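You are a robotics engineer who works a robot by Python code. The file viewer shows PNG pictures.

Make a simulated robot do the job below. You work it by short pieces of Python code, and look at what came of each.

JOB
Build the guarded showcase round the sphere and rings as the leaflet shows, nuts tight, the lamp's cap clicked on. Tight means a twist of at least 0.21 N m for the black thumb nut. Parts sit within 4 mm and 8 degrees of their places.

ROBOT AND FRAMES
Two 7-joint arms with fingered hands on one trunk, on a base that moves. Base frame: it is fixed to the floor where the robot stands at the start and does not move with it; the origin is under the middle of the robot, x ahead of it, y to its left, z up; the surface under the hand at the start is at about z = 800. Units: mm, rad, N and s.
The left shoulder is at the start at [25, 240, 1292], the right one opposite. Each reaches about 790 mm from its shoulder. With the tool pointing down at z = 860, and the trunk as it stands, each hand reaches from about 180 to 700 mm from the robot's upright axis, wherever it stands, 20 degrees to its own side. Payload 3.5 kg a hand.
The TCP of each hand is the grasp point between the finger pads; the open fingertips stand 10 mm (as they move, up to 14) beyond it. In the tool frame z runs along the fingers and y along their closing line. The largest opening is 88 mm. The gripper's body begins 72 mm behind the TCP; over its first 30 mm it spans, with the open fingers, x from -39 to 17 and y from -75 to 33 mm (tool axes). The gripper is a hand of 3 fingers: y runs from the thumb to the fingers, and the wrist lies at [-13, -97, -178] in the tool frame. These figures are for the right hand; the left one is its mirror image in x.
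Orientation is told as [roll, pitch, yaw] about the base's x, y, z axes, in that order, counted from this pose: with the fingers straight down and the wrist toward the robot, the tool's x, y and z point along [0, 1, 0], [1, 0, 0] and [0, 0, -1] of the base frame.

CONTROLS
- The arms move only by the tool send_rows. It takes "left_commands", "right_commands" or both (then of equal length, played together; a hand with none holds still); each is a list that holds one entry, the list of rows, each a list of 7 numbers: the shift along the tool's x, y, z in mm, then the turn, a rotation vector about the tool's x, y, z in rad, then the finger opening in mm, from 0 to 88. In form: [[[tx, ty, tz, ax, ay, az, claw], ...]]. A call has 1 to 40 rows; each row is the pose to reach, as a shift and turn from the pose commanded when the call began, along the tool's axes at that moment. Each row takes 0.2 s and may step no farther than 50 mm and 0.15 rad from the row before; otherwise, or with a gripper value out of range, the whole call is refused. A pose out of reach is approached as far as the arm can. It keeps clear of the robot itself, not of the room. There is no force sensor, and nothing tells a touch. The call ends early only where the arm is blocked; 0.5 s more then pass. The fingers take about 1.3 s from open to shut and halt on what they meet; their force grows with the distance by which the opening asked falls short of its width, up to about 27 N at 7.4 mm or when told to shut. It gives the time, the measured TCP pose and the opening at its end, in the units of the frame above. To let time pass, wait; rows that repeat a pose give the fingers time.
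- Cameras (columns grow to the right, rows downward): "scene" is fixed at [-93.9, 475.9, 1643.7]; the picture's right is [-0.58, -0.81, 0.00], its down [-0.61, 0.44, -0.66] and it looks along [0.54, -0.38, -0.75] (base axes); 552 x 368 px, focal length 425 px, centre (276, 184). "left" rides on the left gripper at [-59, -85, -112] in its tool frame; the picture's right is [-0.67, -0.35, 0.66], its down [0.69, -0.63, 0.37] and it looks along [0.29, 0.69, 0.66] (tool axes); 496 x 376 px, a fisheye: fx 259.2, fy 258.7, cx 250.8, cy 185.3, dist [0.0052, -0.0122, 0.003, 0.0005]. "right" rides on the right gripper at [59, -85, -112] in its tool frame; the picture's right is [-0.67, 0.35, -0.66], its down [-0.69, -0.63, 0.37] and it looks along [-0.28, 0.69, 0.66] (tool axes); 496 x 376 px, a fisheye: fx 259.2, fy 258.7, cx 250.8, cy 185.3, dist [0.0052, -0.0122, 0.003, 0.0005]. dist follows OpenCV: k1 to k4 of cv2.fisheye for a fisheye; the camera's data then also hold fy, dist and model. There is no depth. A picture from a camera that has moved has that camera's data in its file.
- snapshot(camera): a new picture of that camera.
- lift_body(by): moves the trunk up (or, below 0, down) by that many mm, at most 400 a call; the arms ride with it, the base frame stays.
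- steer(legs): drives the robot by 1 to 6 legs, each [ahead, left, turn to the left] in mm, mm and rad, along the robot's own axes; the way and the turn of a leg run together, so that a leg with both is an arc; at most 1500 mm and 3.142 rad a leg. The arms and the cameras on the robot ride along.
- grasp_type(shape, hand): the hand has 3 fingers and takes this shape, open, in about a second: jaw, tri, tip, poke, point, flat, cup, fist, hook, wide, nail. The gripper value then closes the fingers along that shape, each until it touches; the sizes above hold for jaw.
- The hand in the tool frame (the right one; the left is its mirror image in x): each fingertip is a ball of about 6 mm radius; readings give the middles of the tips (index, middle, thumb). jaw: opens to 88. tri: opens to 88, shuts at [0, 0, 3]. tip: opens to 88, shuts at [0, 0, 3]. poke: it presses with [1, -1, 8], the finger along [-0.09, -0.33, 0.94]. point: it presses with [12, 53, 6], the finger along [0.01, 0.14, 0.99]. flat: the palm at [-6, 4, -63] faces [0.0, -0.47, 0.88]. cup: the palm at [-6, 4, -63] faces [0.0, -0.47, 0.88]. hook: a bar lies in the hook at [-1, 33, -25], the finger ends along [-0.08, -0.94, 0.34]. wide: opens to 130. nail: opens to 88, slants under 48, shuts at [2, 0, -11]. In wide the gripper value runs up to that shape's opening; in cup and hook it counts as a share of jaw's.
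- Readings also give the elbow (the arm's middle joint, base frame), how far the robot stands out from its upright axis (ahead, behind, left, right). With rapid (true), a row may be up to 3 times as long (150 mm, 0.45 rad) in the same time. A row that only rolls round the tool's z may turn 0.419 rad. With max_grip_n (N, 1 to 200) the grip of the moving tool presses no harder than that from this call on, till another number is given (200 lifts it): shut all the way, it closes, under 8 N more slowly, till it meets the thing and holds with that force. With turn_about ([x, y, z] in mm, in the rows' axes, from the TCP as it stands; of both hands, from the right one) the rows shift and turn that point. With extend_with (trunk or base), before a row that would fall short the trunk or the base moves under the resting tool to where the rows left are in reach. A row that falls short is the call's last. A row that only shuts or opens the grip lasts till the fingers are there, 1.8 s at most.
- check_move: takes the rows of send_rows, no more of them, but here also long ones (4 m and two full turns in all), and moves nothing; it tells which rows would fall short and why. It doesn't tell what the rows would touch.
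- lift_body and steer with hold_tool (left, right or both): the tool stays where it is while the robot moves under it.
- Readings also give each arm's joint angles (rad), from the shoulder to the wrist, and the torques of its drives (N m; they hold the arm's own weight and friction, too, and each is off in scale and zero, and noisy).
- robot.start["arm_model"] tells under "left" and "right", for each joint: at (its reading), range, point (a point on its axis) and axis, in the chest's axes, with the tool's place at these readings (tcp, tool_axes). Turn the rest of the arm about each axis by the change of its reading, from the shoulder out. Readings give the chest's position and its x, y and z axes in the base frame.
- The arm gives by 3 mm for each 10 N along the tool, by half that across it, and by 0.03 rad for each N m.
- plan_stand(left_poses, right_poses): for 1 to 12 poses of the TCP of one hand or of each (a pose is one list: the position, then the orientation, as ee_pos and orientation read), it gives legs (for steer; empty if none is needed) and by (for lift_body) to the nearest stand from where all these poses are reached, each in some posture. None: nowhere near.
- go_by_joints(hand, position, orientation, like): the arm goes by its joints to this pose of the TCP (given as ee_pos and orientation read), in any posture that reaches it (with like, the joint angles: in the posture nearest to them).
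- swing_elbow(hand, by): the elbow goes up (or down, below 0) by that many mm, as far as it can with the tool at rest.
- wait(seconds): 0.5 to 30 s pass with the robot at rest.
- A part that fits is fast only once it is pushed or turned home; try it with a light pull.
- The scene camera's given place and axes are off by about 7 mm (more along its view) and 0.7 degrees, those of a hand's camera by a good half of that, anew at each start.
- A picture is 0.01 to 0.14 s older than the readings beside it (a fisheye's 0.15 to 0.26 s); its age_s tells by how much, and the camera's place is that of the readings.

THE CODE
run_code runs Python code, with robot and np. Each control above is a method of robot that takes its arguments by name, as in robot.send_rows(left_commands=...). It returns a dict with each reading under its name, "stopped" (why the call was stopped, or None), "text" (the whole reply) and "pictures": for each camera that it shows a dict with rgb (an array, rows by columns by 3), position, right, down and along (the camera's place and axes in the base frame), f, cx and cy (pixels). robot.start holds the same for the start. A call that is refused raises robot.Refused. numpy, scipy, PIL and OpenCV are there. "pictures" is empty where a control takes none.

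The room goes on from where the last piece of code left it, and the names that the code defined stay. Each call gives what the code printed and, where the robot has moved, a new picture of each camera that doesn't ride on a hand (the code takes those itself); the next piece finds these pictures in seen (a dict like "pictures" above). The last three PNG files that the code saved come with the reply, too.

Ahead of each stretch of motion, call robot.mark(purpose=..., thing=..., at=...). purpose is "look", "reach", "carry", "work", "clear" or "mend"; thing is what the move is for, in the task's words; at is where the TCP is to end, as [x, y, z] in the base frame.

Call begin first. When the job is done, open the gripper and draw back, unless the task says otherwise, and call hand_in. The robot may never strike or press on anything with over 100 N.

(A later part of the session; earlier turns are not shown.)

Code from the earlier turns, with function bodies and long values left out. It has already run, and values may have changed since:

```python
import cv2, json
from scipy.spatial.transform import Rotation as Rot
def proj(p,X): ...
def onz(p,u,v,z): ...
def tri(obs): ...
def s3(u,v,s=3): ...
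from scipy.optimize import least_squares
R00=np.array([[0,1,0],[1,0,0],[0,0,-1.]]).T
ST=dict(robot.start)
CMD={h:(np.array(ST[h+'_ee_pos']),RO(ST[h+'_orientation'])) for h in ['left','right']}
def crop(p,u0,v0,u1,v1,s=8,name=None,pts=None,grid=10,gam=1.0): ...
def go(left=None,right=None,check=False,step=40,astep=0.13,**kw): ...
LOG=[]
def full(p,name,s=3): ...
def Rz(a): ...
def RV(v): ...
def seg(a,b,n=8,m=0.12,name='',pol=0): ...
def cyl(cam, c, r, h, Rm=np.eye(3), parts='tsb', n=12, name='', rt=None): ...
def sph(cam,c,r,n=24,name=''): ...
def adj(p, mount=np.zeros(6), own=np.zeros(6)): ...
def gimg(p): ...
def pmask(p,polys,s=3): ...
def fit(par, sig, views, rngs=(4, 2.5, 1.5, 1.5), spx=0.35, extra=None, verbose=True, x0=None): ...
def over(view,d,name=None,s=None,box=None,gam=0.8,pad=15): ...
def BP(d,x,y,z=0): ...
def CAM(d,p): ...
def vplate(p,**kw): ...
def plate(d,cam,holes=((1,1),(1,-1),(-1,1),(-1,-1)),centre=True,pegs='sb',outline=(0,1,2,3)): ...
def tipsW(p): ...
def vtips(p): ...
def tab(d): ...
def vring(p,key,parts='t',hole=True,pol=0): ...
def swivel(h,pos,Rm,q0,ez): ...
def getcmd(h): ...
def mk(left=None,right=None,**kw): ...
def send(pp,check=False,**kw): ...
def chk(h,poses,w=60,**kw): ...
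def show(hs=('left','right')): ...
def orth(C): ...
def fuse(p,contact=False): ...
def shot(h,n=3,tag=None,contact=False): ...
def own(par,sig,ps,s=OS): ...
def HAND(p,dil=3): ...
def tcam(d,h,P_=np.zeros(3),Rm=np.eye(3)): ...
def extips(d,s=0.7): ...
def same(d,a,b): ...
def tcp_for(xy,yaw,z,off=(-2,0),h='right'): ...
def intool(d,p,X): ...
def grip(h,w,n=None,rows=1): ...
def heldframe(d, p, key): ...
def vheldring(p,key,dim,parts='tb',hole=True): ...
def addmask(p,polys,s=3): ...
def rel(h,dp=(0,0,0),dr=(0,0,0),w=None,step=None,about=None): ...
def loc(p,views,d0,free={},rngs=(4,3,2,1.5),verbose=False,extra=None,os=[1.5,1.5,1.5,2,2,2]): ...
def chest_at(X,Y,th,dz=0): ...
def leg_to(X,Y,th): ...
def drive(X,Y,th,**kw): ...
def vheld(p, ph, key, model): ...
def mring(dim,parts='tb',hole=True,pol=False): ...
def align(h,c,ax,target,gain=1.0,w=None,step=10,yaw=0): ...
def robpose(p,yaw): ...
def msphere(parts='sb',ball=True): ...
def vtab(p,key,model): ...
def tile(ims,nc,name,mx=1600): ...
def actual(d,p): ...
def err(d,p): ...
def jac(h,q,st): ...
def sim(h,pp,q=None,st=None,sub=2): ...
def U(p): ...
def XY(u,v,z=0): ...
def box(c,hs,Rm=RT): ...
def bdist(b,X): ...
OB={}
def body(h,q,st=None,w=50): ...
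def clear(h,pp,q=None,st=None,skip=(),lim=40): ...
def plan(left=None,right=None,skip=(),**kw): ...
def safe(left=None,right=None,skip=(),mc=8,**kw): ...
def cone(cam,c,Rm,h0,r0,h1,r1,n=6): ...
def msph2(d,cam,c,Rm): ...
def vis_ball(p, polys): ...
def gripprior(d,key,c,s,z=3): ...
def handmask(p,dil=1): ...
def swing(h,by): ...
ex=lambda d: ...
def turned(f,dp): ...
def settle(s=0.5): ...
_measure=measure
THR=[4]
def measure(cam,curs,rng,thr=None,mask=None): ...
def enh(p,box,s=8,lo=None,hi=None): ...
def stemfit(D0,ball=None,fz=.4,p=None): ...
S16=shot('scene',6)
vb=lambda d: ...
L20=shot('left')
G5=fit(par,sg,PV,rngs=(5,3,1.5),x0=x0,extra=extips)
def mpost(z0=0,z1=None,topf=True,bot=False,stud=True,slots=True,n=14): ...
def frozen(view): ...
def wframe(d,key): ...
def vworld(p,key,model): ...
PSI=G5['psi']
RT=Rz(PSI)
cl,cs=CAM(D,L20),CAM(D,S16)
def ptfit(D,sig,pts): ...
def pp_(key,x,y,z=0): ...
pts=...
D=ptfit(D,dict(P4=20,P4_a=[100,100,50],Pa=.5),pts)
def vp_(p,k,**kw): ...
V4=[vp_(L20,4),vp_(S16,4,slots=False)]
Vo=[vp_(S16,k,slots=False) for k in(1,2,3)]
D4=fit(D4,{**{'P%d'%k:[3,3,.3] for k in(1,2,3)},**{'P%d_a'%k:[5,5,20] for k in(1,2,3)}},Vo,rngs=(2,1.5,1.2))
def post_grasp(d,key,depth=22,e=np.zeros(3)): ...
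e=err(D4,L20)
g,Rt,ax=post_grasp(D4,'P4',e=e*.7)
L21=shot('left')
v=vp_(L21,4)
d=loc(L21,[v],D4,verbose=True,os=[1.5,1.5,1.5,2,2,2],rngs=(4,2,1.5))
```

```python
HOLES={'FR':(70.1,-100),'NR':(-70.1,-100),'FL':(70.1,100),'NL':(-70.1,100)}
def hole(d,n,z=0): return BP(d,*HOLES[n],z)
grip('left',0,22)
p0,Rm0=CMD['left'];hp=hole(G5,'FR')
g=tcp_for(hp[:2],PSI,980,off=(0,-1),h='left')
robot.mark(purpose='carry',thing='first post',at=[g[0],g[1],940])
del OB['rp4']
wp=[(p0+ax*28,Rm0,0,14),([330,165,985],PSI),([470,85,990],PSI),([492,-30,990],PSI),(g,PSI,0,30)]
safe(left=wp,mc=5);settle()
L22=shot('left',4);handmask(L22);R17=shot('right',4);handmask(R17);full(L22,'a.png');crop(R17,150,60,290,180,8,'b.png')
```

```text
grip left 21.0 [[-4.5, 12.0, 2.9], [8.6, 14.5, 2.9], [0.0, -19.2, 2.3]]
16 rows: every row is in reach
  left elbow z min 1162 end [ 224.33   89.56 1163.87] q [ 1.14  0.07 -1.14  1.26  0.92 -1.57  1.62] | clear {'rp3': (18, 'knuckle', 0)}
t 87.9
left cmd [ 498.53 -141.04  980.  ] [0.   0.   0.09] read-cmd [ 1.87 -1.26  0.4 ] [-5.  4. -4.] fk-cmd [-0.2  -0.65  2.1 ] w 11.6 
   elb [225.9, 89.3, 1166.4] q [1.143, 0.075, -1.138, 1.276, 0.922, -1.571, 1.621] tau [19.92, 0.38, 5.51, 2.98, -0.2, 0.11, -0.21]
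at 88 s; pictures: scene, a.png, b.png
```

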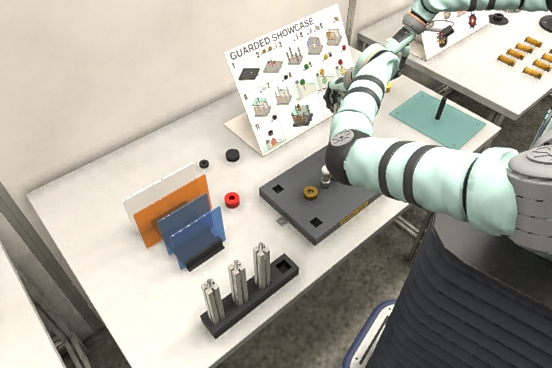

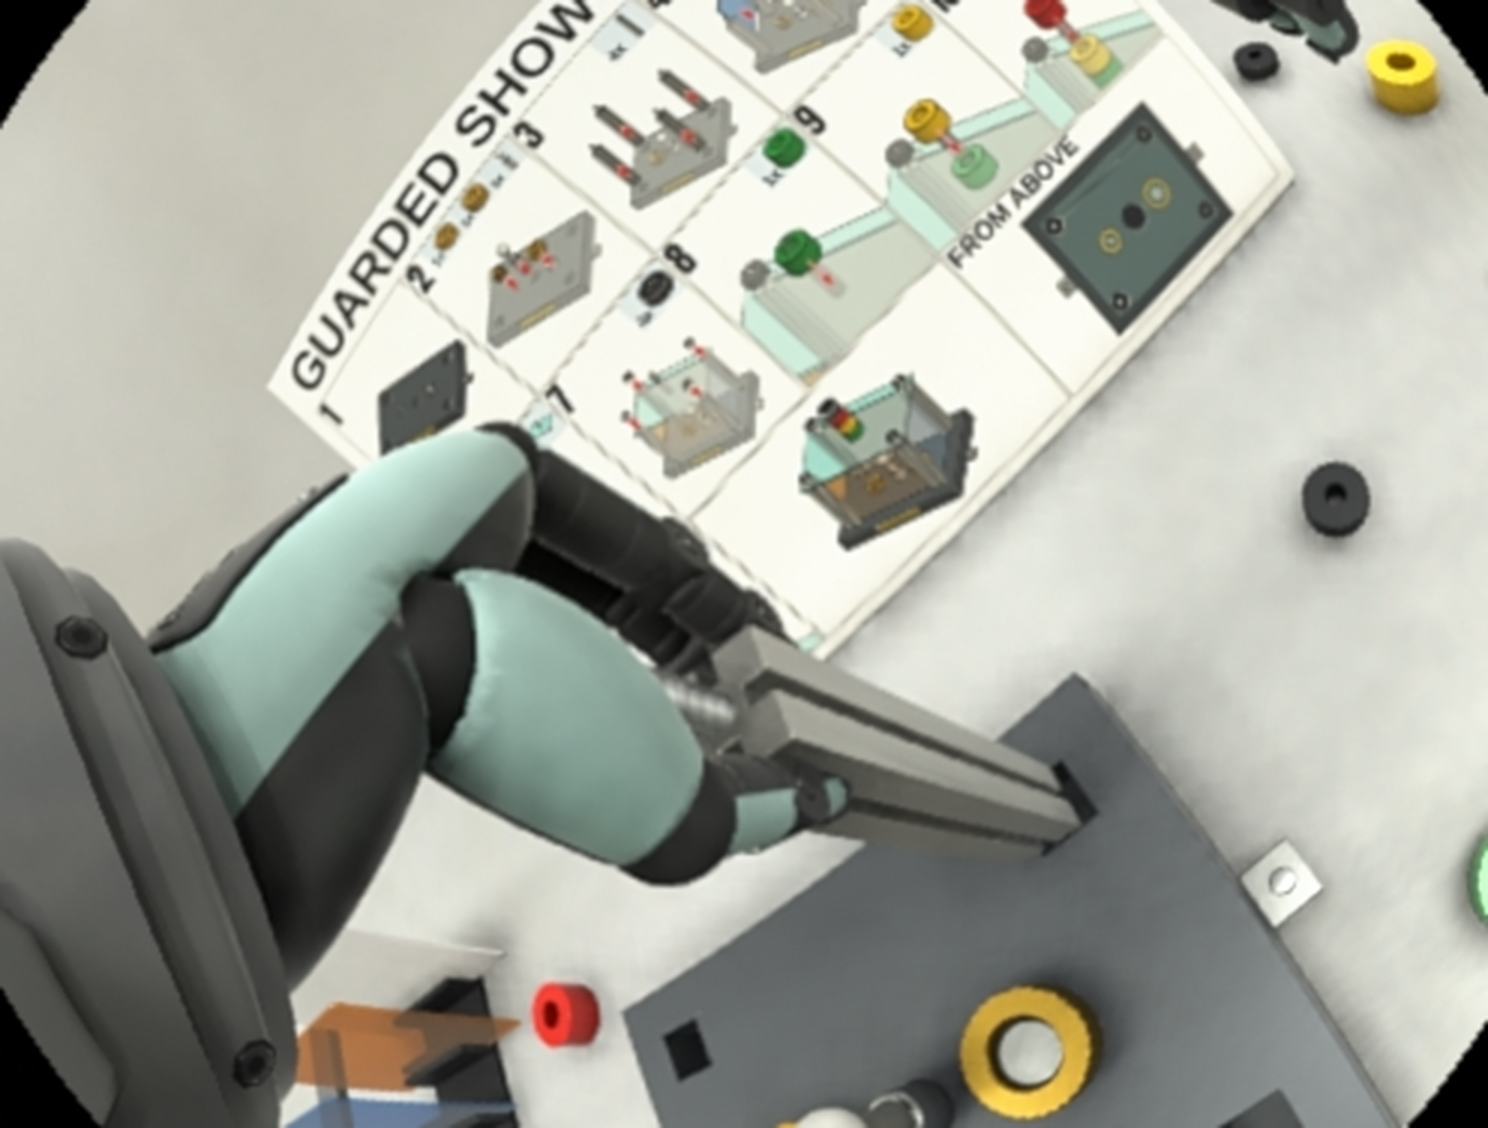

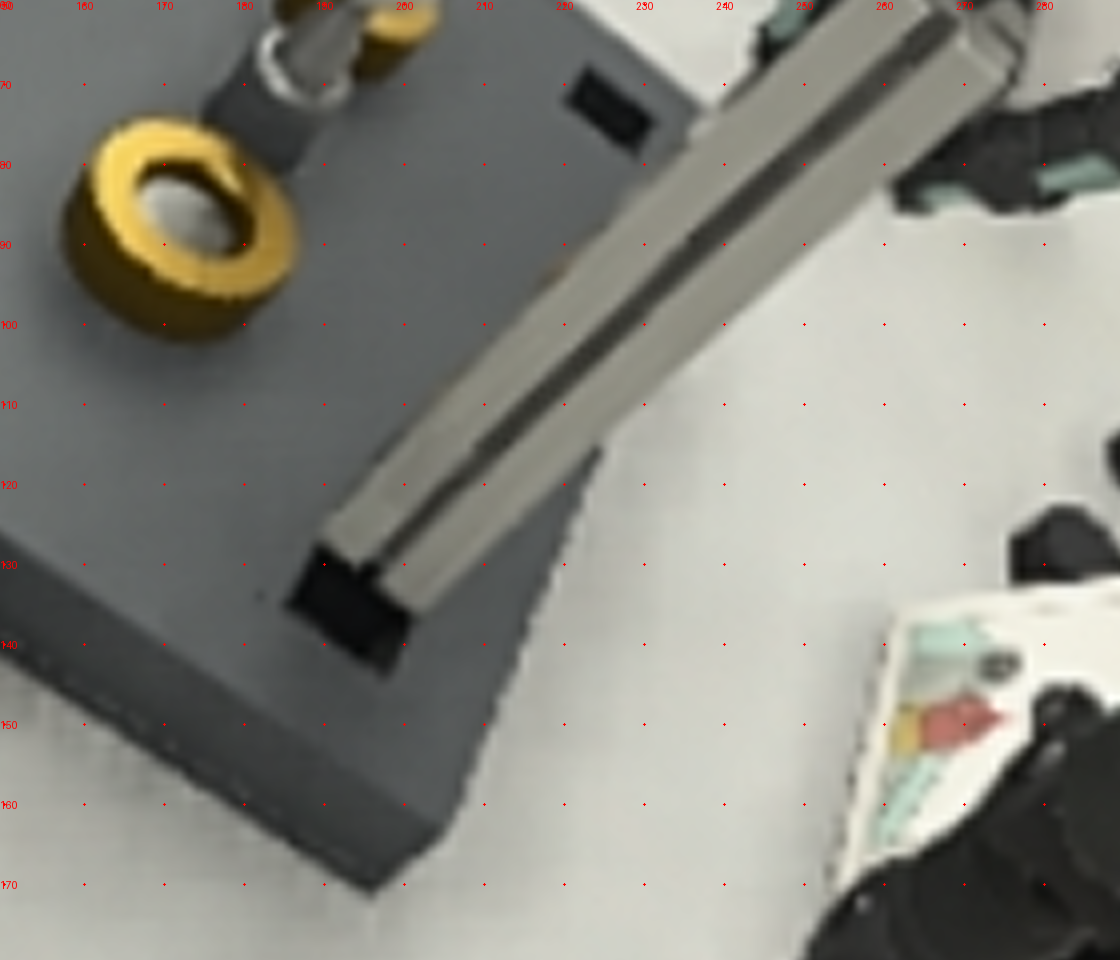

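```python
OCC={}
def hidden(cam,X,b,infl=1.5):
    o=(cam['position']-b[0])@b[2];P_=(X-b[0])@b[2];dd=P_-o;hs=b[1]+infl
    with np.errstate(divide='ignore',invalid='ignore'):t1=(-hs-o)/dd;t2=(hs-o)/dd
    tn=np.minimum(t1,t2).max(1);tf=np.maximum(t1,t2).min(1)
    return (tn<tf)&(tf>0)&(tn<1-0.3/np.linalg.norm(dd,axis=1))
def measure(cam,curs,rng,thr=None,mask=None):
    M=_measure(cam,curs,rng,THR[0],mask);X=np.vstack([c.X for c in curs]);ow=np.concatenate([[getattr(c,'own','')]*len(c.X) for c in curs])
    for k,b in OCC.items():M['ok']&=~(hidden(cam,X,b)&(ow!=k))
    return M
def owned(model,k):
    def m(*a):
        o=model(*a)
        for c in o:c.own=k
        return o
    return m
def postbox(d,key): 
    c,Rm=wframe(d,key);return (c-Rm[:,2]*d['PL']/2,np.array([d['Pa'],d['Pa'],d['PL']/2]),Rm)
OCC['sphere']=box([418.5,-48,866],[11,11,36])
def heldmask(p):
    # thumb and palm only: what is held lies in front of the two fingers
    handmask(p,1);m=p['mask'].copy();poly=np.array([(205,205),(236,196),(300,205),(330,250),(300,300),(288,262),(270,254),(238,249),(225,228)])
    if p['h']=='right':poly=np.c_[2*250.8-poly[:,0]-3.5,poly[:,1]-9]
    k=np.zeros(m.shape,np.uint8);cv2.fillPoly(k,[poly.astype(np.int32)],1);LOG[p['id']]['mask']=m&~(k>0)
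def facevis(d,p,key):
    c,Rm=wframe(d,key);cl=Rm.T@(CAM(d,p)['position']-c+Rm[:,2]*70);return [cl[0]*nx+cl[1]*ny>d['Pa']+0.07*np.hypot(cl[0],cl[1]) for nx,ny in[(0,1),(-1,0),(0,-1),(1,0)]]
def locplate(ps,d,os=[2,2,2,3,3,3]):
    for p in ps:
        d=loc(p,[vplate(p,pegs='',centre=False)],d,os=os,rngs=(5,3,1.5))
    return d
heldmask(L22)
D=dict(D4);D.update(PL=152.,HP=L22['P']+L22['Rm']@[0,-2.5,-19],HP_a=np.zeros(3));OCC['HP']=postbox(D,'HP')
D=locplate([L22,R17],D);print(D['o%d'%L22['id']],D['o%d'%R17['id']])
pb=lambda x,y:(lambda d:pp_('HP',x,y,-d['PL'])(d))
pts=[(L22,s3(1078,822),pb(-1,-1)),(L22,s3(1043,853),pb(-1,1)),(L22,s3(787,742),pp_('HP',-1,-1)),(L22,s3(750,626),pp_('HP',1,-1)),(R17,(189.2,126.8),pb(-1,-1)),(R17,(201.3,137),pb(1,-1)),(R17,(275.3,69),pp_('HP',1,-1))]
D=ptfit(D,dict(HP=10,HP_a=[80,80,80],PL=8),pts);print(D['HP'],D['HP_a'],D['PL']);OCC['HP']=postbox(D,'HP')
def postviews(d,ps,key='HP',z1=None,bot=True):
    d['_vis']=dict(d['_vis'])
    for p in ps:d['_vis'][p['id']]=facevis(d,p,key)
    return [vworld(p,key,owned(mpost(bot=bot,z1=z1,stud=False,n=18),key)) for p in ps]
V=postviews(D,[L22,R17]);VP=[vplate(p,pegs='',centre=False) for p in(L22,R17)]
D=loc([L22,R17],V+VP,D,dict(HP=2,HP_a=[30,30,50],PL=3,Pa=.3,Psw=.3),verbose=True,rngs=(2,1.5,1.2),os=[2,2,2,3,3,3])
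def report(d,n,key='HP'):
    c,Rm=wframe(d,key);b=c-Rm[:,2]*d['PL'];print('foot-hole (u,v,z)',RT.T@(b-hole(d,n)),'tilt (u,v)',np.round(RT.T@Rm[:,2]*1000)[:2],'yaw',round(d[key+'_a'][2]),'top',c);return b,Rm
b,Rm=report(D,'FR');print('top in tool',intool(D,L22,D['HP']))
tile([over(V[0],D),over(V[1],D)],2,'a.png')
```

```text
[-0.29  1.17  1.13 -2.68  1.47 -1.21] [ 0.08 -0.73  0.67 -1.9   0.73 -0.6 ]
pt resid [ 4.  -1.2 -4.5  1.   0.6 -0.2 -1.   0.2 -0.7  0.2 -0.3  0.3 -0.5  0.3]
[ 492.54 -140.94  999.89] [ -14.65   -8.9  -113.75] 151.9507746263947
n/med px [(95, 0.1), (82, 0.12), (70, 0.09), (134, 0.09)]
  HP [ 492.94 -141.04 1000.28] ± [0.32 0.49 0.35]
  HP_a [  14.99   -7.74 -101.45] ± [2.38 1.79 3.93]
  PL 154.82 ± 0.4
  Pa 11.87 ± 0.05
  Psw 2.1 ± 0.06
  o59 [-0.3   1.5   1.55 -3.94  1.83 -1.41] ± [0.53 0.37 0.32 1.3  1.79 0.71]
  o60 [-0.11 -0.71  0.15 -1.09  0.54 -0.76] ± [0.57 0.29 0.47 0.94 1.34 0.85]
foot-hole (u,v,z) [-3.16  2.71 16.37] tilt (u,v) [ -9. -14.] yaw -101 top [ 492.94 -141.04 1000.28]
top in tool [ -0.01  -6.11 -18.99]
at 88 s; pictures: a.png
```

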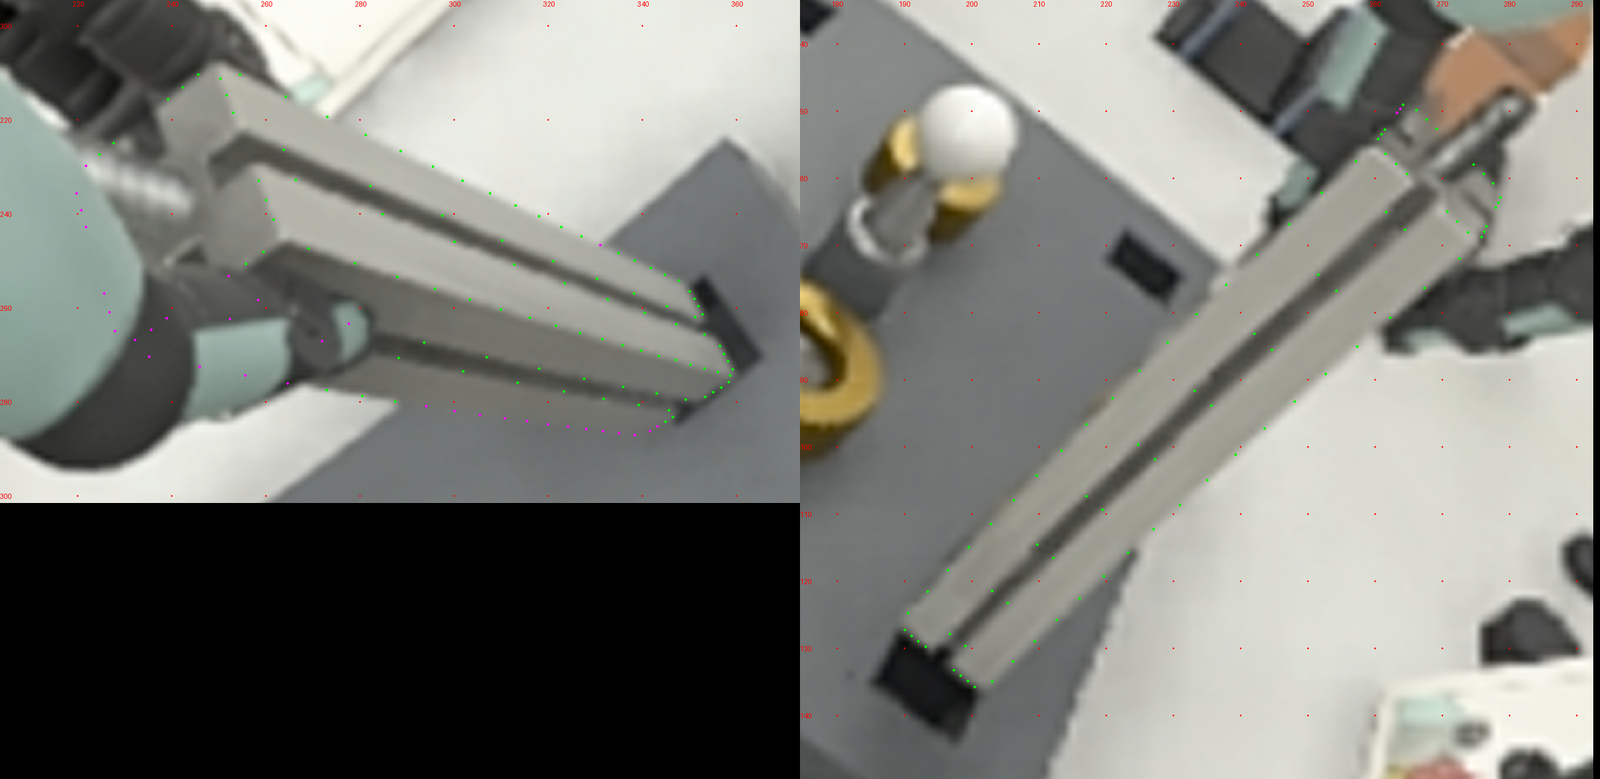

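```python
def post_measure(D,n,inside=False,show_=True,eye=True,move=None):
    pl=shot('left',4,contact=inside);heldmask(pl);ps=[pl]
    if eye: pr=shot('right',4);handmask(pr);ps.append(pr)
    d=dict(D)
    if move is not None:   # carry the last estimate along with the commanded move
        (pa,Ra),(pb_,Rb)=move;c,Rm=wframe(d,'HP');Q=Rb@Ra.T;d['HP']=pb_+Q@(c-pa);Rn=Q@Rm
        ax=Rn[:,2];rv=np.cross([0,0,1.],ax);yaw=Rot.from_matrix(RV(rv).T@Rn@RT.T).as_rotvec()[2];d['HP_a']=np.r_[rv[:2],yaw]*1000
    OCC['HP']=postbox(d,'HP');d=locplate(ps,d)
    z1=None if not inside else d['HP'][2]-d['B'][2]-3
    V=postviews(d,ps,z1=z1,bot=not inside);VP=[vplate(p,pegs='',centre=False) for p in ps]
    d=fit(d,dict(HP=3,HP_a=[30,30,50]),V,rngs=(4,2.5),verbose=False);OCC['HP']=postbox(d,'HP')
    x0={k:d[k] for k in d};dd=dict(d);s=dict(HP=2,HP_a=[30,30,50]);own(dd,s,ps,[2,2,2,3,3,3])
    d=fit(dd,s,V+VP,rngs=(1.5,1.2),x0=x0,verbose=False)
    nn=[]
    for v in V:
        cam,cs=v(d);M=measure(cam,cs,1.2,mask=LOG[cam['id']].get('mask'));r=((M['uv']-M['q'])*M['n']).sum(1)[M['ok']];nn.append((len(r),round(float(np.median(abs(r))),2)))
    print('edges',nn,'err',err(d,pl),'top in tool',intool(d,pl,d['HP']),'w',ST['left_width'])
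    b,Rm=report(d,n)
    if show_:tile([over(v,d,pad=10) for v in V],2,'a.png')
    return d,b,Rm
def post_align(d,n,b,Rm,z,step=5,off=(0,0)):
    a=align('left',b,Rm[:,2],hole(d,n,z)+RT@[off[0],off[1],0],yaw=-d['HP_a'][2]/1000,step=step);old=CMD['left']
    go(left=[a]);settle();return old,CMD['left']
mv=post_align(D,'FR',b,Rm,2.5)
D,b,Rm=post_measure(D,'FR',move=mv)
```

```text
t 90.1
left cmd [ 503.08 -140.93  966.1 ] [-0.01  0.01  0.19] read-cmd [1.12 0.63 1.4 ] [ 1. -1. -3.] fk-cmd [-1.24 -0.4   1.58] w 11.6 
   elb [221.3, 80.3, 1157.4] q [1.127, 0.031, -1.136, 1.204, 0.885, -1.587, 1.709] tau [20.39, 0.16, 5.04, 3.38, -0.14, -0.02, -0.19]
edges [(90, 0.13), (101, 0.17)] err [-0.68  1.71  1.  ] top in tool [ -0.53  -6.27 -19.22] w 11.6
foot-hole (u,v,z) [-0.71  1.16  2.47] tilt (u,v) [-2. -3.] yaw -2 top [ 496.46 -140.55  986.4 ]
at 91 s; pictures: scene, a.png
```

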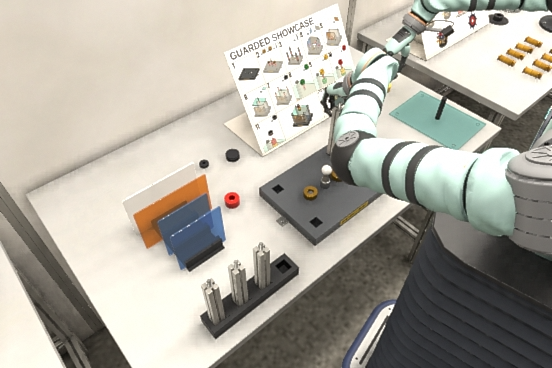

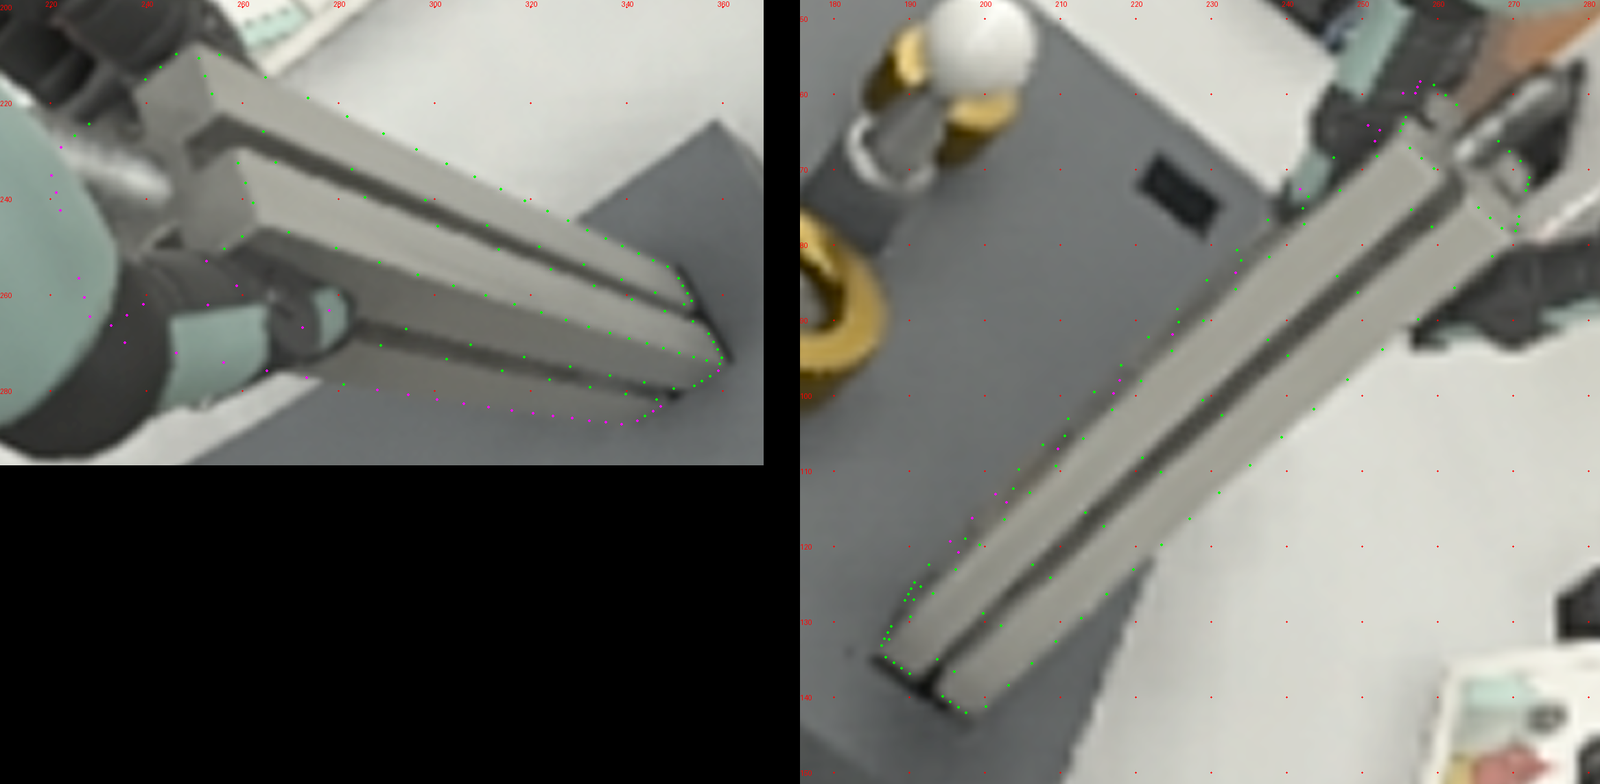

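```python
def facevis(d,p,key):
    c,Rm=wframe(d,key);cl=Rm.T@(CAM(d,p)['position']-c+Rm[:,2]*70);return [cl[0]*nx+cl[1]*ny>d['Pa']+0.25*np.hypot(cl[0],cl[1]) for nx,ny in[(0,1),(-1,0),(0,-1),(1,0)]]
mv=post_align(D,'FR',b,Rm,1.3)
D,b,Rm=post_measure(D,'FR',move=mv)
```

```text
t 91.1
left cmd [ 504.12 -141.56  964.93] [-0.02  0.01  0.2 ] read-cmd [ 0.78 -0.24  1.37] [ 4. -2. -6.] fk-cmd [-1.73 -1.29  1.48] w 11.6 
   elb [220.5, 77.3, 1161.9] q [1.129, 0.024, -1.138, 1.192, 0.883, -1.581, 1.705] tau [20.68, -0.28, 5.01, 2.88, -0.16, 0.03, -0.21]
edges [(101, 0.13), (81, 0.14)] err [-0.59  0.32  1.91] top in tool [ -0.79  -6.64 -19.58] w 11.6
foot-hole (u,v,z) [-0.07 -1.86  2.57] tilt (u,v) [-2.  1.] yaw 6 top [ 497.32 -142.9   986.49]
at 92 s; pictures: scene, a.png
```

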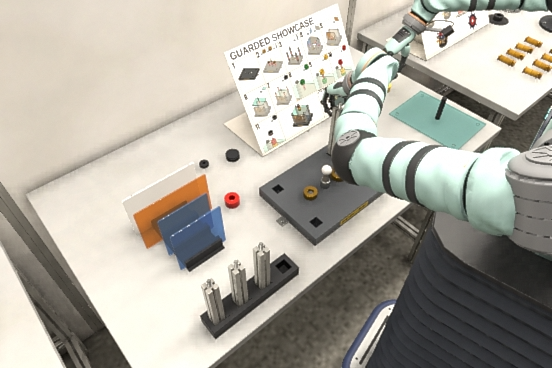

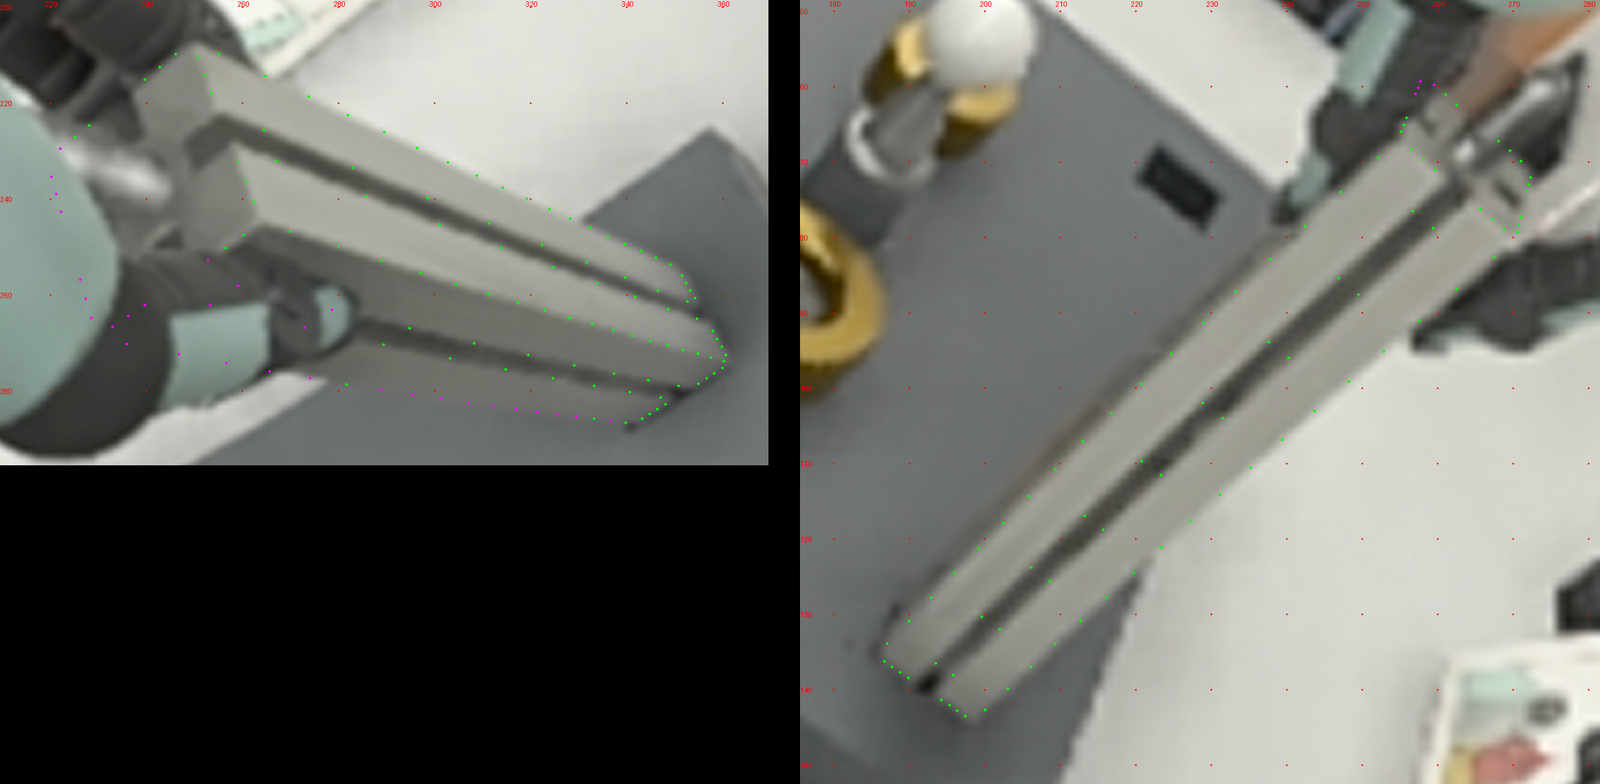

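```python
old=CMD['left'];go(left=[rel('left',RT@[0.05,1.4,-1.3],step=5)]);settle();mv=(old,CMD['left'])
D,b,Rm=post_measure(D,'FR',move=mv)
```

```text
t 92.1
left cmd [ 504.04 -140.16  963.63] [-0.02  0.01  0.2 ] read-cmd [-0.04 -1.24  0.27] [ 4. -2. -6.] fk-cmd [-0.87 -0.3   1.05] w 11.6 
   elb [224.6, 76.0, 1157.7] q [1.127, 0.028, -1.14, 1.19, 0.88, -1.574, 1.702] tau [20.51, 0.12, 5.06, 2.88, -0.15, 0.02, -0.22]
edges [(102, 0.11), (81, 0.18)] err [0.18 0.8  1.35] top in tool [ -0.89  -6.64 -19.62] w 11.6
foot-hole (u,v,z) [ 0.48 -0.04  0.76] tilt (u,v) [0. 0.] yaw 8 top [ 498.05 -141.12  984.69]
at 93 s; pictures: scene, a.png
```

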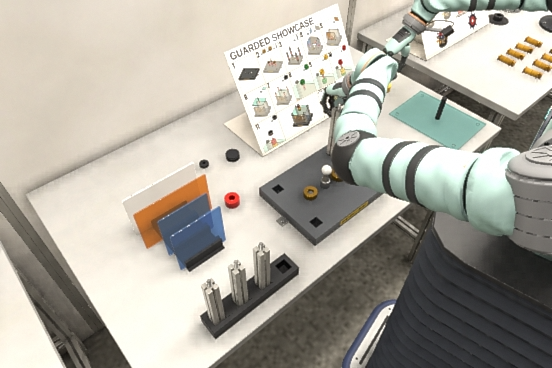

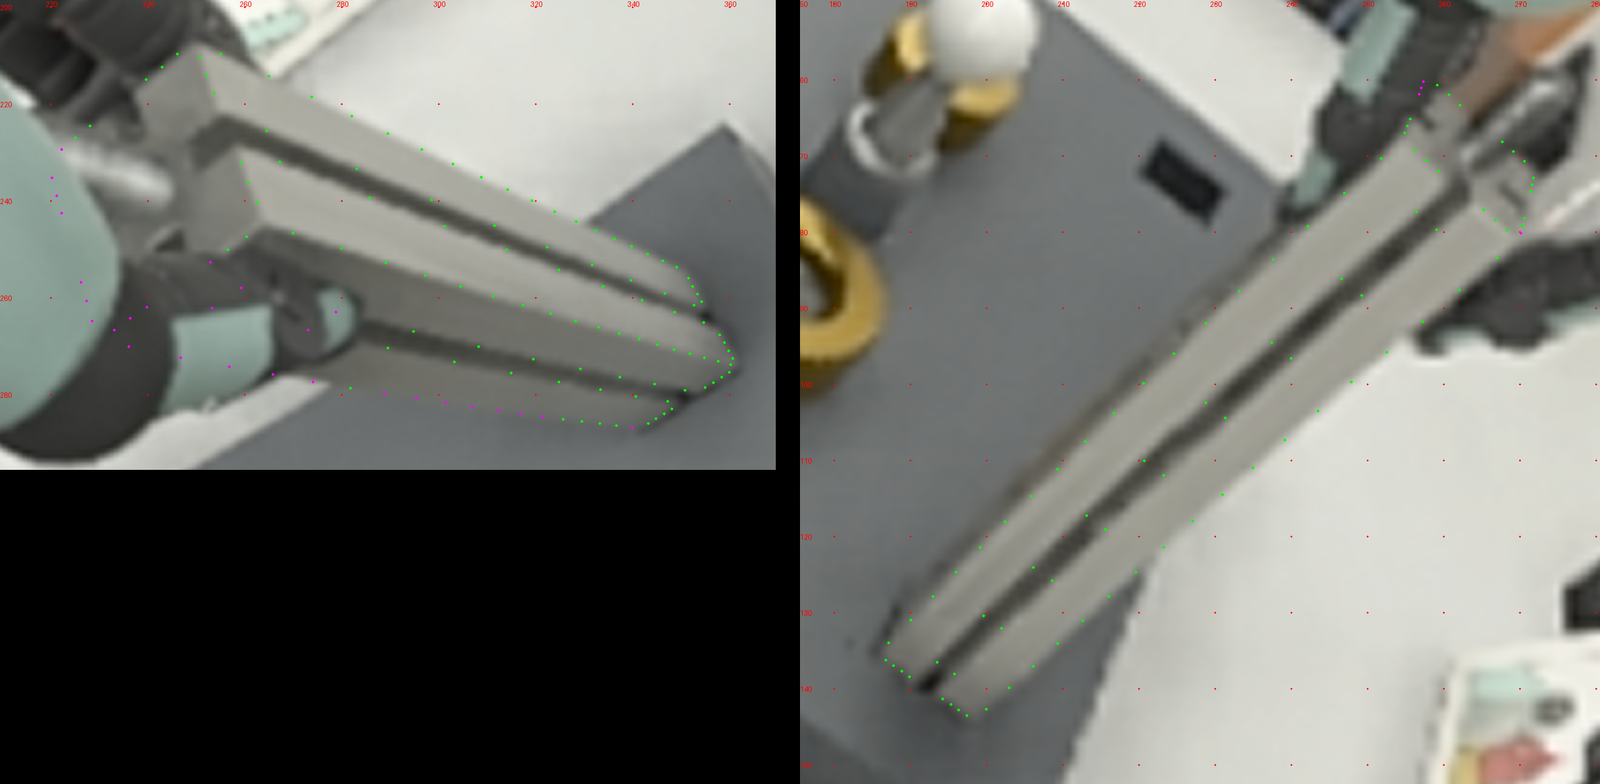

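```python
old=CMD['left'];p0,Rm0=old;Rn=Rz(-.005)@Rm0
send({'left':[(p0+RT@[-.3,0,-1],Rn,0.),(p0+RT@[-.3,0,-2.5],Rn,0.),(p0+RT@[-.3,0,-4.3],Rn,0.)]});settle();show(['left']);mv=(old,CMD['left'])
D,b,Rm=post_measure(D,'FR',move=mv,inside=True)
```

```text
t 94.1
left cmd [ 503.74 -140.19  959.33] [-0.02  0.01  0.19] read-cmd [-0.04 -1.11  0.17] [-3.  2. -1.] fk-cmd [-1.39 -0.47  2.54] w 11.6 
   elb [222.0, 80.6, 1155.6] q [1.121, 0.028, -1.141, 1.189, 0.876, -1.566, 1.7] tau [20.27, -0.23, 4.93, 3.24, -0.02, 0.11, -0.18]
edges [(79, 0.1), (71, 0.13)] err [-1.02  0.36  1.62] top in tool [ -0.88  -6.85 -19.43] w 11.6
foot-hole (u,v,z) [-0.14  0.03 -3.43] tilt (u,v) [-7. -2.] yaw 0 top [ 496.38 -141.52  980.49]
at 94 s; pictures: scene, a.png
```

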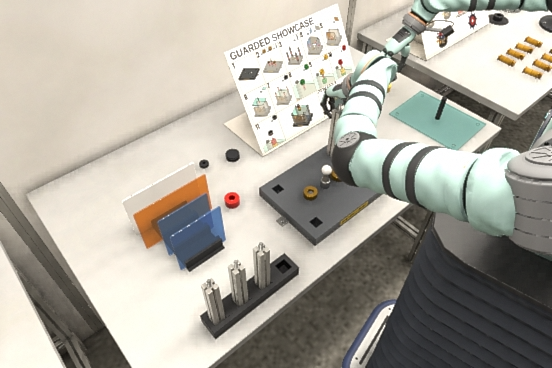

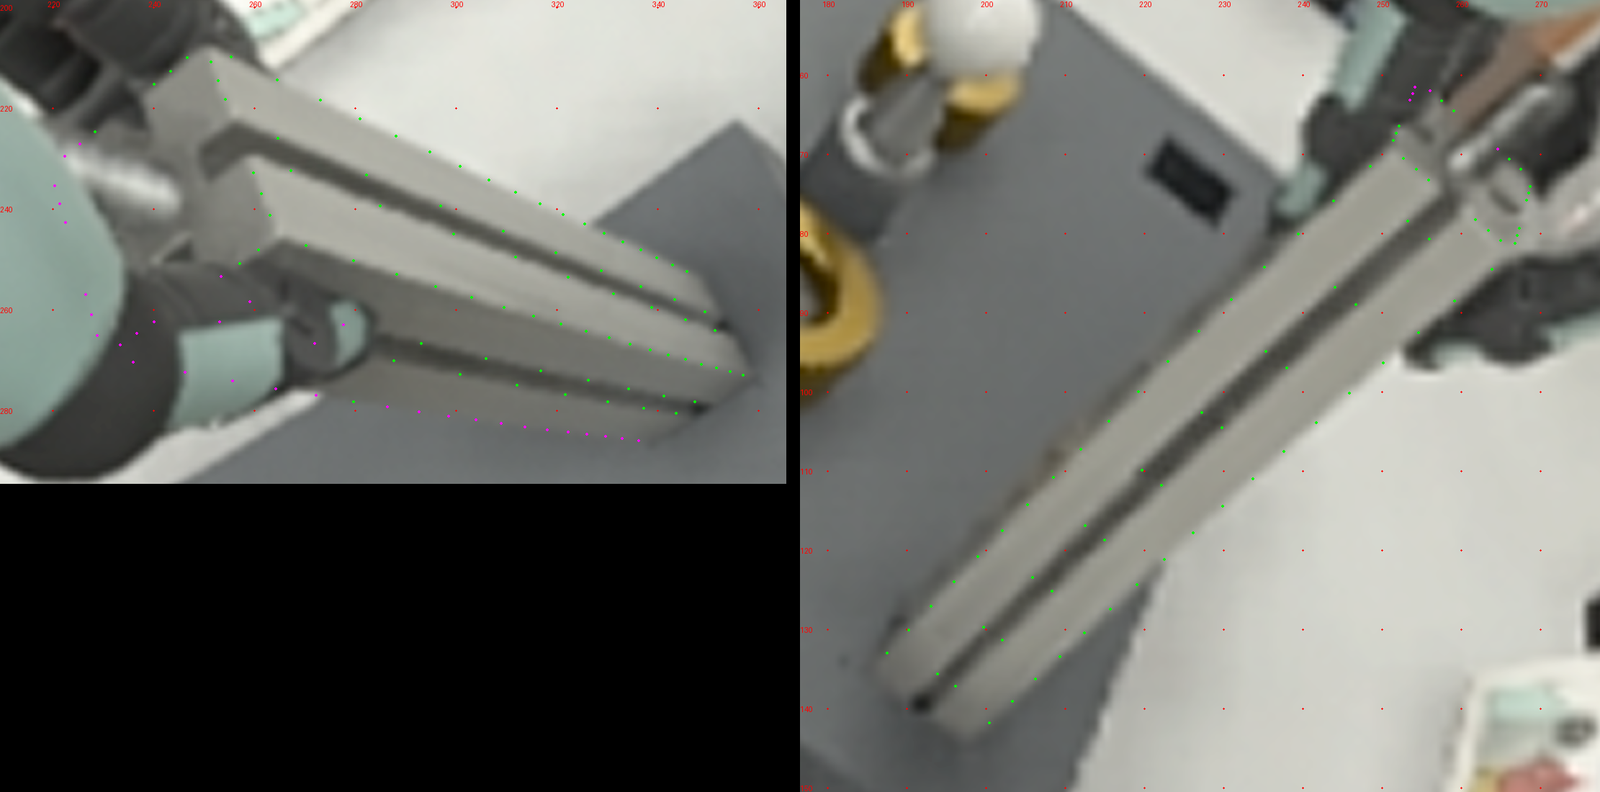

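```python
old=CMD['left'];go(left=[rel('left',RT@[.8,.2,-22.5],step=7)]);settle();mv=(old,(CMD['left'][0]+[0,0,3],CMD['left'][1]))
D,b,Rm=post_measure(D,'FR',move=mv,inside=True)
```

```text
t 95.5
left cmd [ 504.52 -139.91  936.83] [-0.02  0.01  0.19] read-cmd [-0.12 -0.59  2.07] [-3.  3.  1.] fk-cmd [-1.35  0.17  3.01] w 11.0 
   elb [216.5, 73.0, 1151.7] q [1.101, 0.005, -1.166, 1.122, 0.833, -1.492, 1.676] tau [16.57, -0.41, 3.13, 2.34, 0.3, 0.3, -0.25]
edges [(78, 0.09), (71, 0.13)] err [-1.07  0.18  2.9 ] top in tool [ -1.11  -6.45 -19.2 ] w 11.0
foot-hole (u,v,z) [  0.15   0.28 -24.88] tilt (u,v) [-1. -5.] yaw -22 top [ 497.55 -141.59  959.04]
at 96 s; pictures: scene, a.png
```

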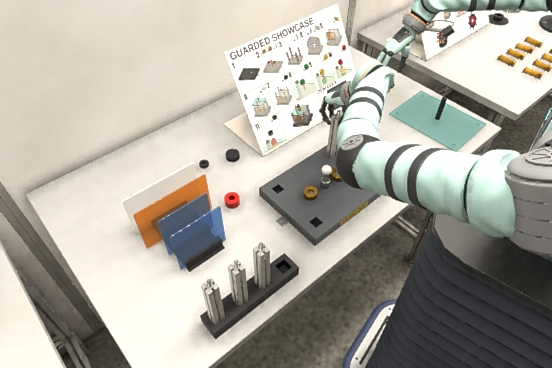

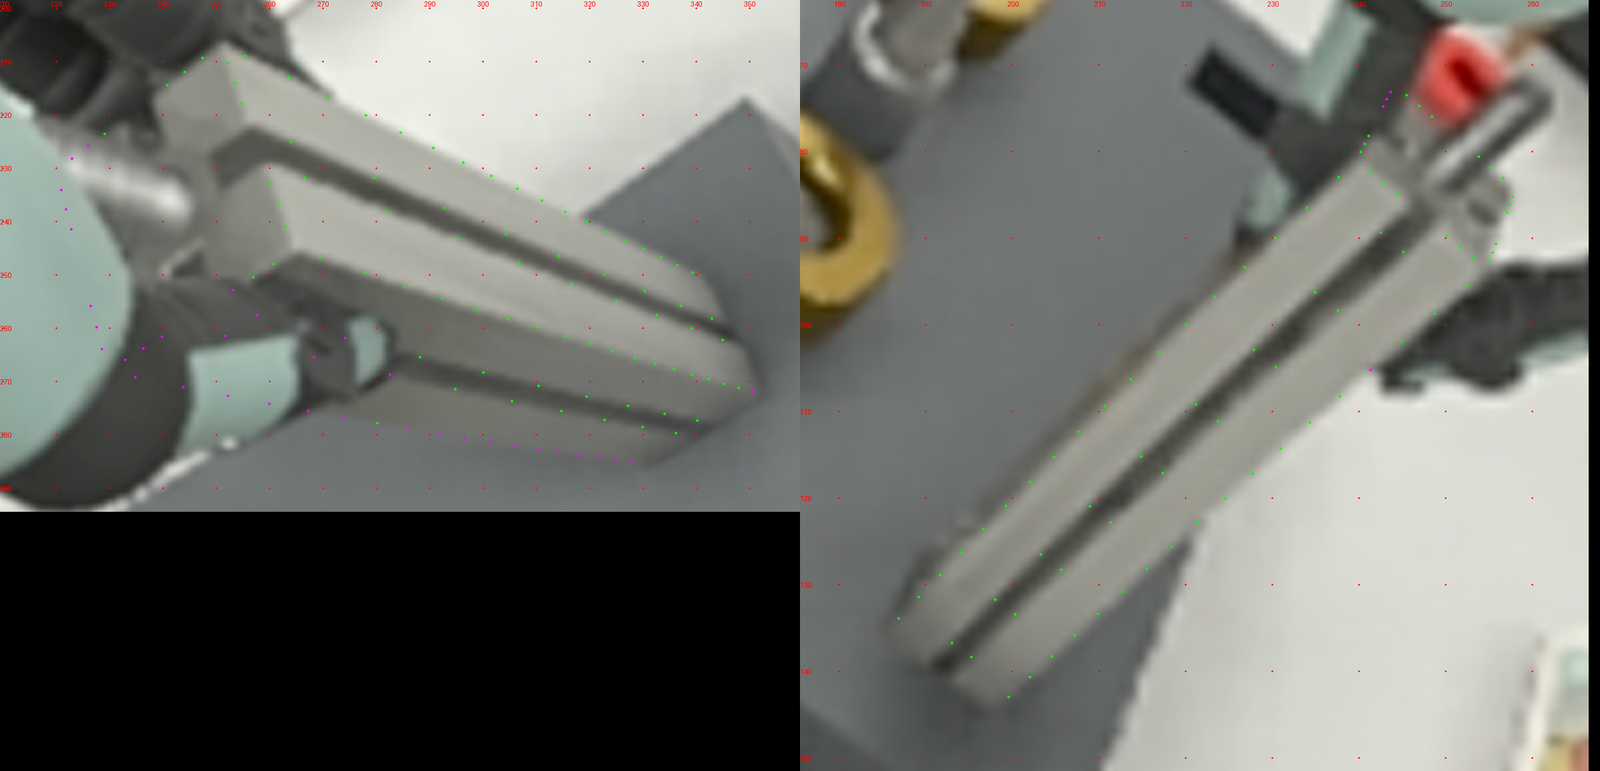

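```python
robot.mark(purpose='work',thing='first post',at=(CMD['left'][0]-[0,0,4]).tolist())
old=CMD['left'];go(left=[rel('left',[0,0,-4],step=3)]);settle()
D,b,Rm=post_measure(D,'FR',inside=True,show_=False)
go(left=[rel('left',[0,0,7.5],step=4)]);settle()
D,b,Rm=post_measure(D,'FR',inside=True)
```

```text
t 96.7
left cmd [ 504.52 -139.91  932.83] [-0.02  0.01  0.19] read-cmd [0.08 0.31 6.27] [-3.  3.  1.] fk-cmd [-2.91 -0.27  6.9 ] w 11.1 
   elb [217.9, 70.7, 1150.3] q [1.101, 0.002, -1.164, 1.112, 0.831, -1.482, 1.669] tau [11.76, -0.55, 1.42, 0.03, 0.75, 0.2, -0.34]
edges [(78, 0.11), (73, 0.12)] err [-0.7   0.83  6.05] top in tool [ -0.86  -6.65 -20.16] w 11.1
foot-hole (u,v,z) [ -0.23  -0.07 -24.75] tilt (u,v) [3. 3.] yaw -22 top [ 497.74 -140.71  959.17]
t 98.2
left cmd [ 504.52 -139.91  940.33] [-0.02  0.01  0.19] read-cmd [-0.52 -1.19 -1.03] [-1.  2.  1.] fk-cmd [-1.08  0.17  2.22] w 10.9 
   elb [213.5, 75.1, 1149.3] q [1.098, 0.009, -1.162, 1.134, 0.829, -1.501, 1.681] tau [19.94, -0.38, 4.68, 3.84, -0.09, 0.19, -0.19]
edges [(79, 0.07), (72, 0.15)] err [-1.25  0.18  0.14] top in tool [ -1.43  -6.79 -19.59] w 11.1
foot-hole (u,v,z) [  0.12   0.24 -23.73] tilt (u,v) [-4. -7.] yaw -19 top [ 497.1  -141.97  960.19]
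at 99 s; pictures: scene, a.png
```

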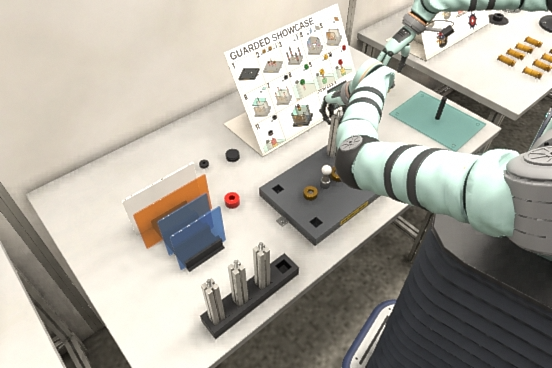

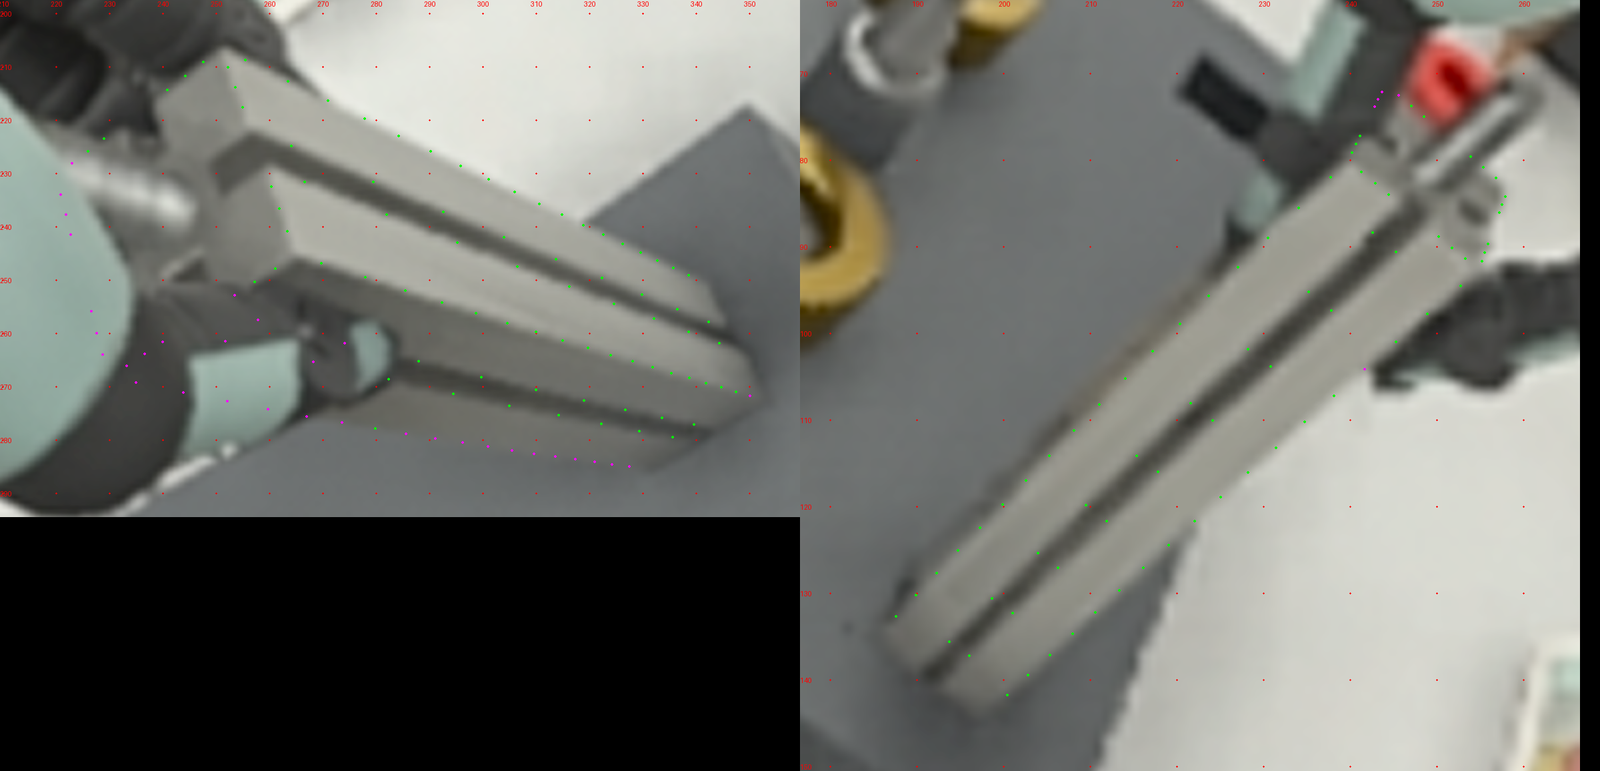

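```python
def placed(n):
    c=hole(G5,n);OB['post'+n]=box(c+[0,0,75],[13,13,76]);OCC['post'+n]=box(c+[0,0,65],[12,12,65]);OCC.pop('HP',None)
def release(h,ws,dz=0,dp=(0,0,0)):
    p0,Rm0=CMD[h];n=len(ws);send({h:[(p0+(np.array(dp)+[0,0,dz])*(i+1)/n,Rm0,float(w)) for i,w in enumerate(ws)]})
def post_grasp(d,key,depth=22,e=np.zeros(3)):
    c,Rm=wframe(d,key);Rt=Rm@R00;return c-Rm[:,2]*depth-Rt@[2,-2,0]-e,Rt,Rm[:,2]
def to_post(k,via=()):
    D4['P%d_a'%k]=np.zeros(3)
    g,Rt,ax=post_grasp(D4,'P%d'%k,e=np.array([-1.5,1,1.]))
    robot.mark(purpose='reach',thing='next post',at=g.tolist())
    safe(left=list(via)+[(g+[0,0,66],Rt,44),(g+[0,0,50],Rt,44,25),(g,Rt,44,25)],skip=('rp%d'%k,),mc=5);settle()
    p=shot('left');heldmask(p);handmask(p);d=dict(D4);d.update(PL=D['PL'],Pa=D['Pa']);d['_vis']=dict(d['_vis']);d['_vis'][p['id']]=[False,True,True,False]
    v=vp_(p,k);d=loc(p,[v],d,os=[2,2,1.5,2,2,20],rngs=(5,3,2,1.5));t=intool(d,p,d['P%d'%k]);print('top in tool',t);over(v,d,'a.png');return t
robot.mark(purpose='clear',thing='first post',at=(CMD['left'][0]+[0,0,60]).tolist())
p0,Rm0=CMD['left']
send({'left':[(p0+[0,0,-2],Rm0,0.),(p0+[0,0,-2],Rm0,24.),(p0+[0,0,-2],Rm0,36.),(p0+[-3,0,-1],Rm0,44.)]})
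placed('FR');p0=CMD['left'][0]
t=to_post(3,[(p0+[0,0,62],Rm0,44,30),([440,-20,1005],PSI)])
```

```text
17 rows: every row is in reach
  left elbow z min 1149 end [ -63.1   351.34 1204.5 ] q [ 0.37  1.29 -0.82  2.07  0.86 -0.93  1.1 ] | clear {'postFR': (18, 'knuckle', 0), 'rp2': (36, 'knuckle', 16)}
t 105.6
left cmd [284.29 238.51 935.31] [0.   0.   0.09] read-cmd [-0.19 -1.61  1.19] [-2.  5.  2.] fk-cmd [-2.45 -1.45  3.17] w 44.3 
   elb [-63.2, 353.8, 1210.6] q [0.398, 1.309, -0.855, 2.084, 0.852, -0.93, 1.141] tau [10.88, 6.35, 5.13, 1.86, 0.06, 0.16, -0.23]
top in tool [  3.09  -1.07 -20.93]
at 106 s; pictures: scene, a.png
```

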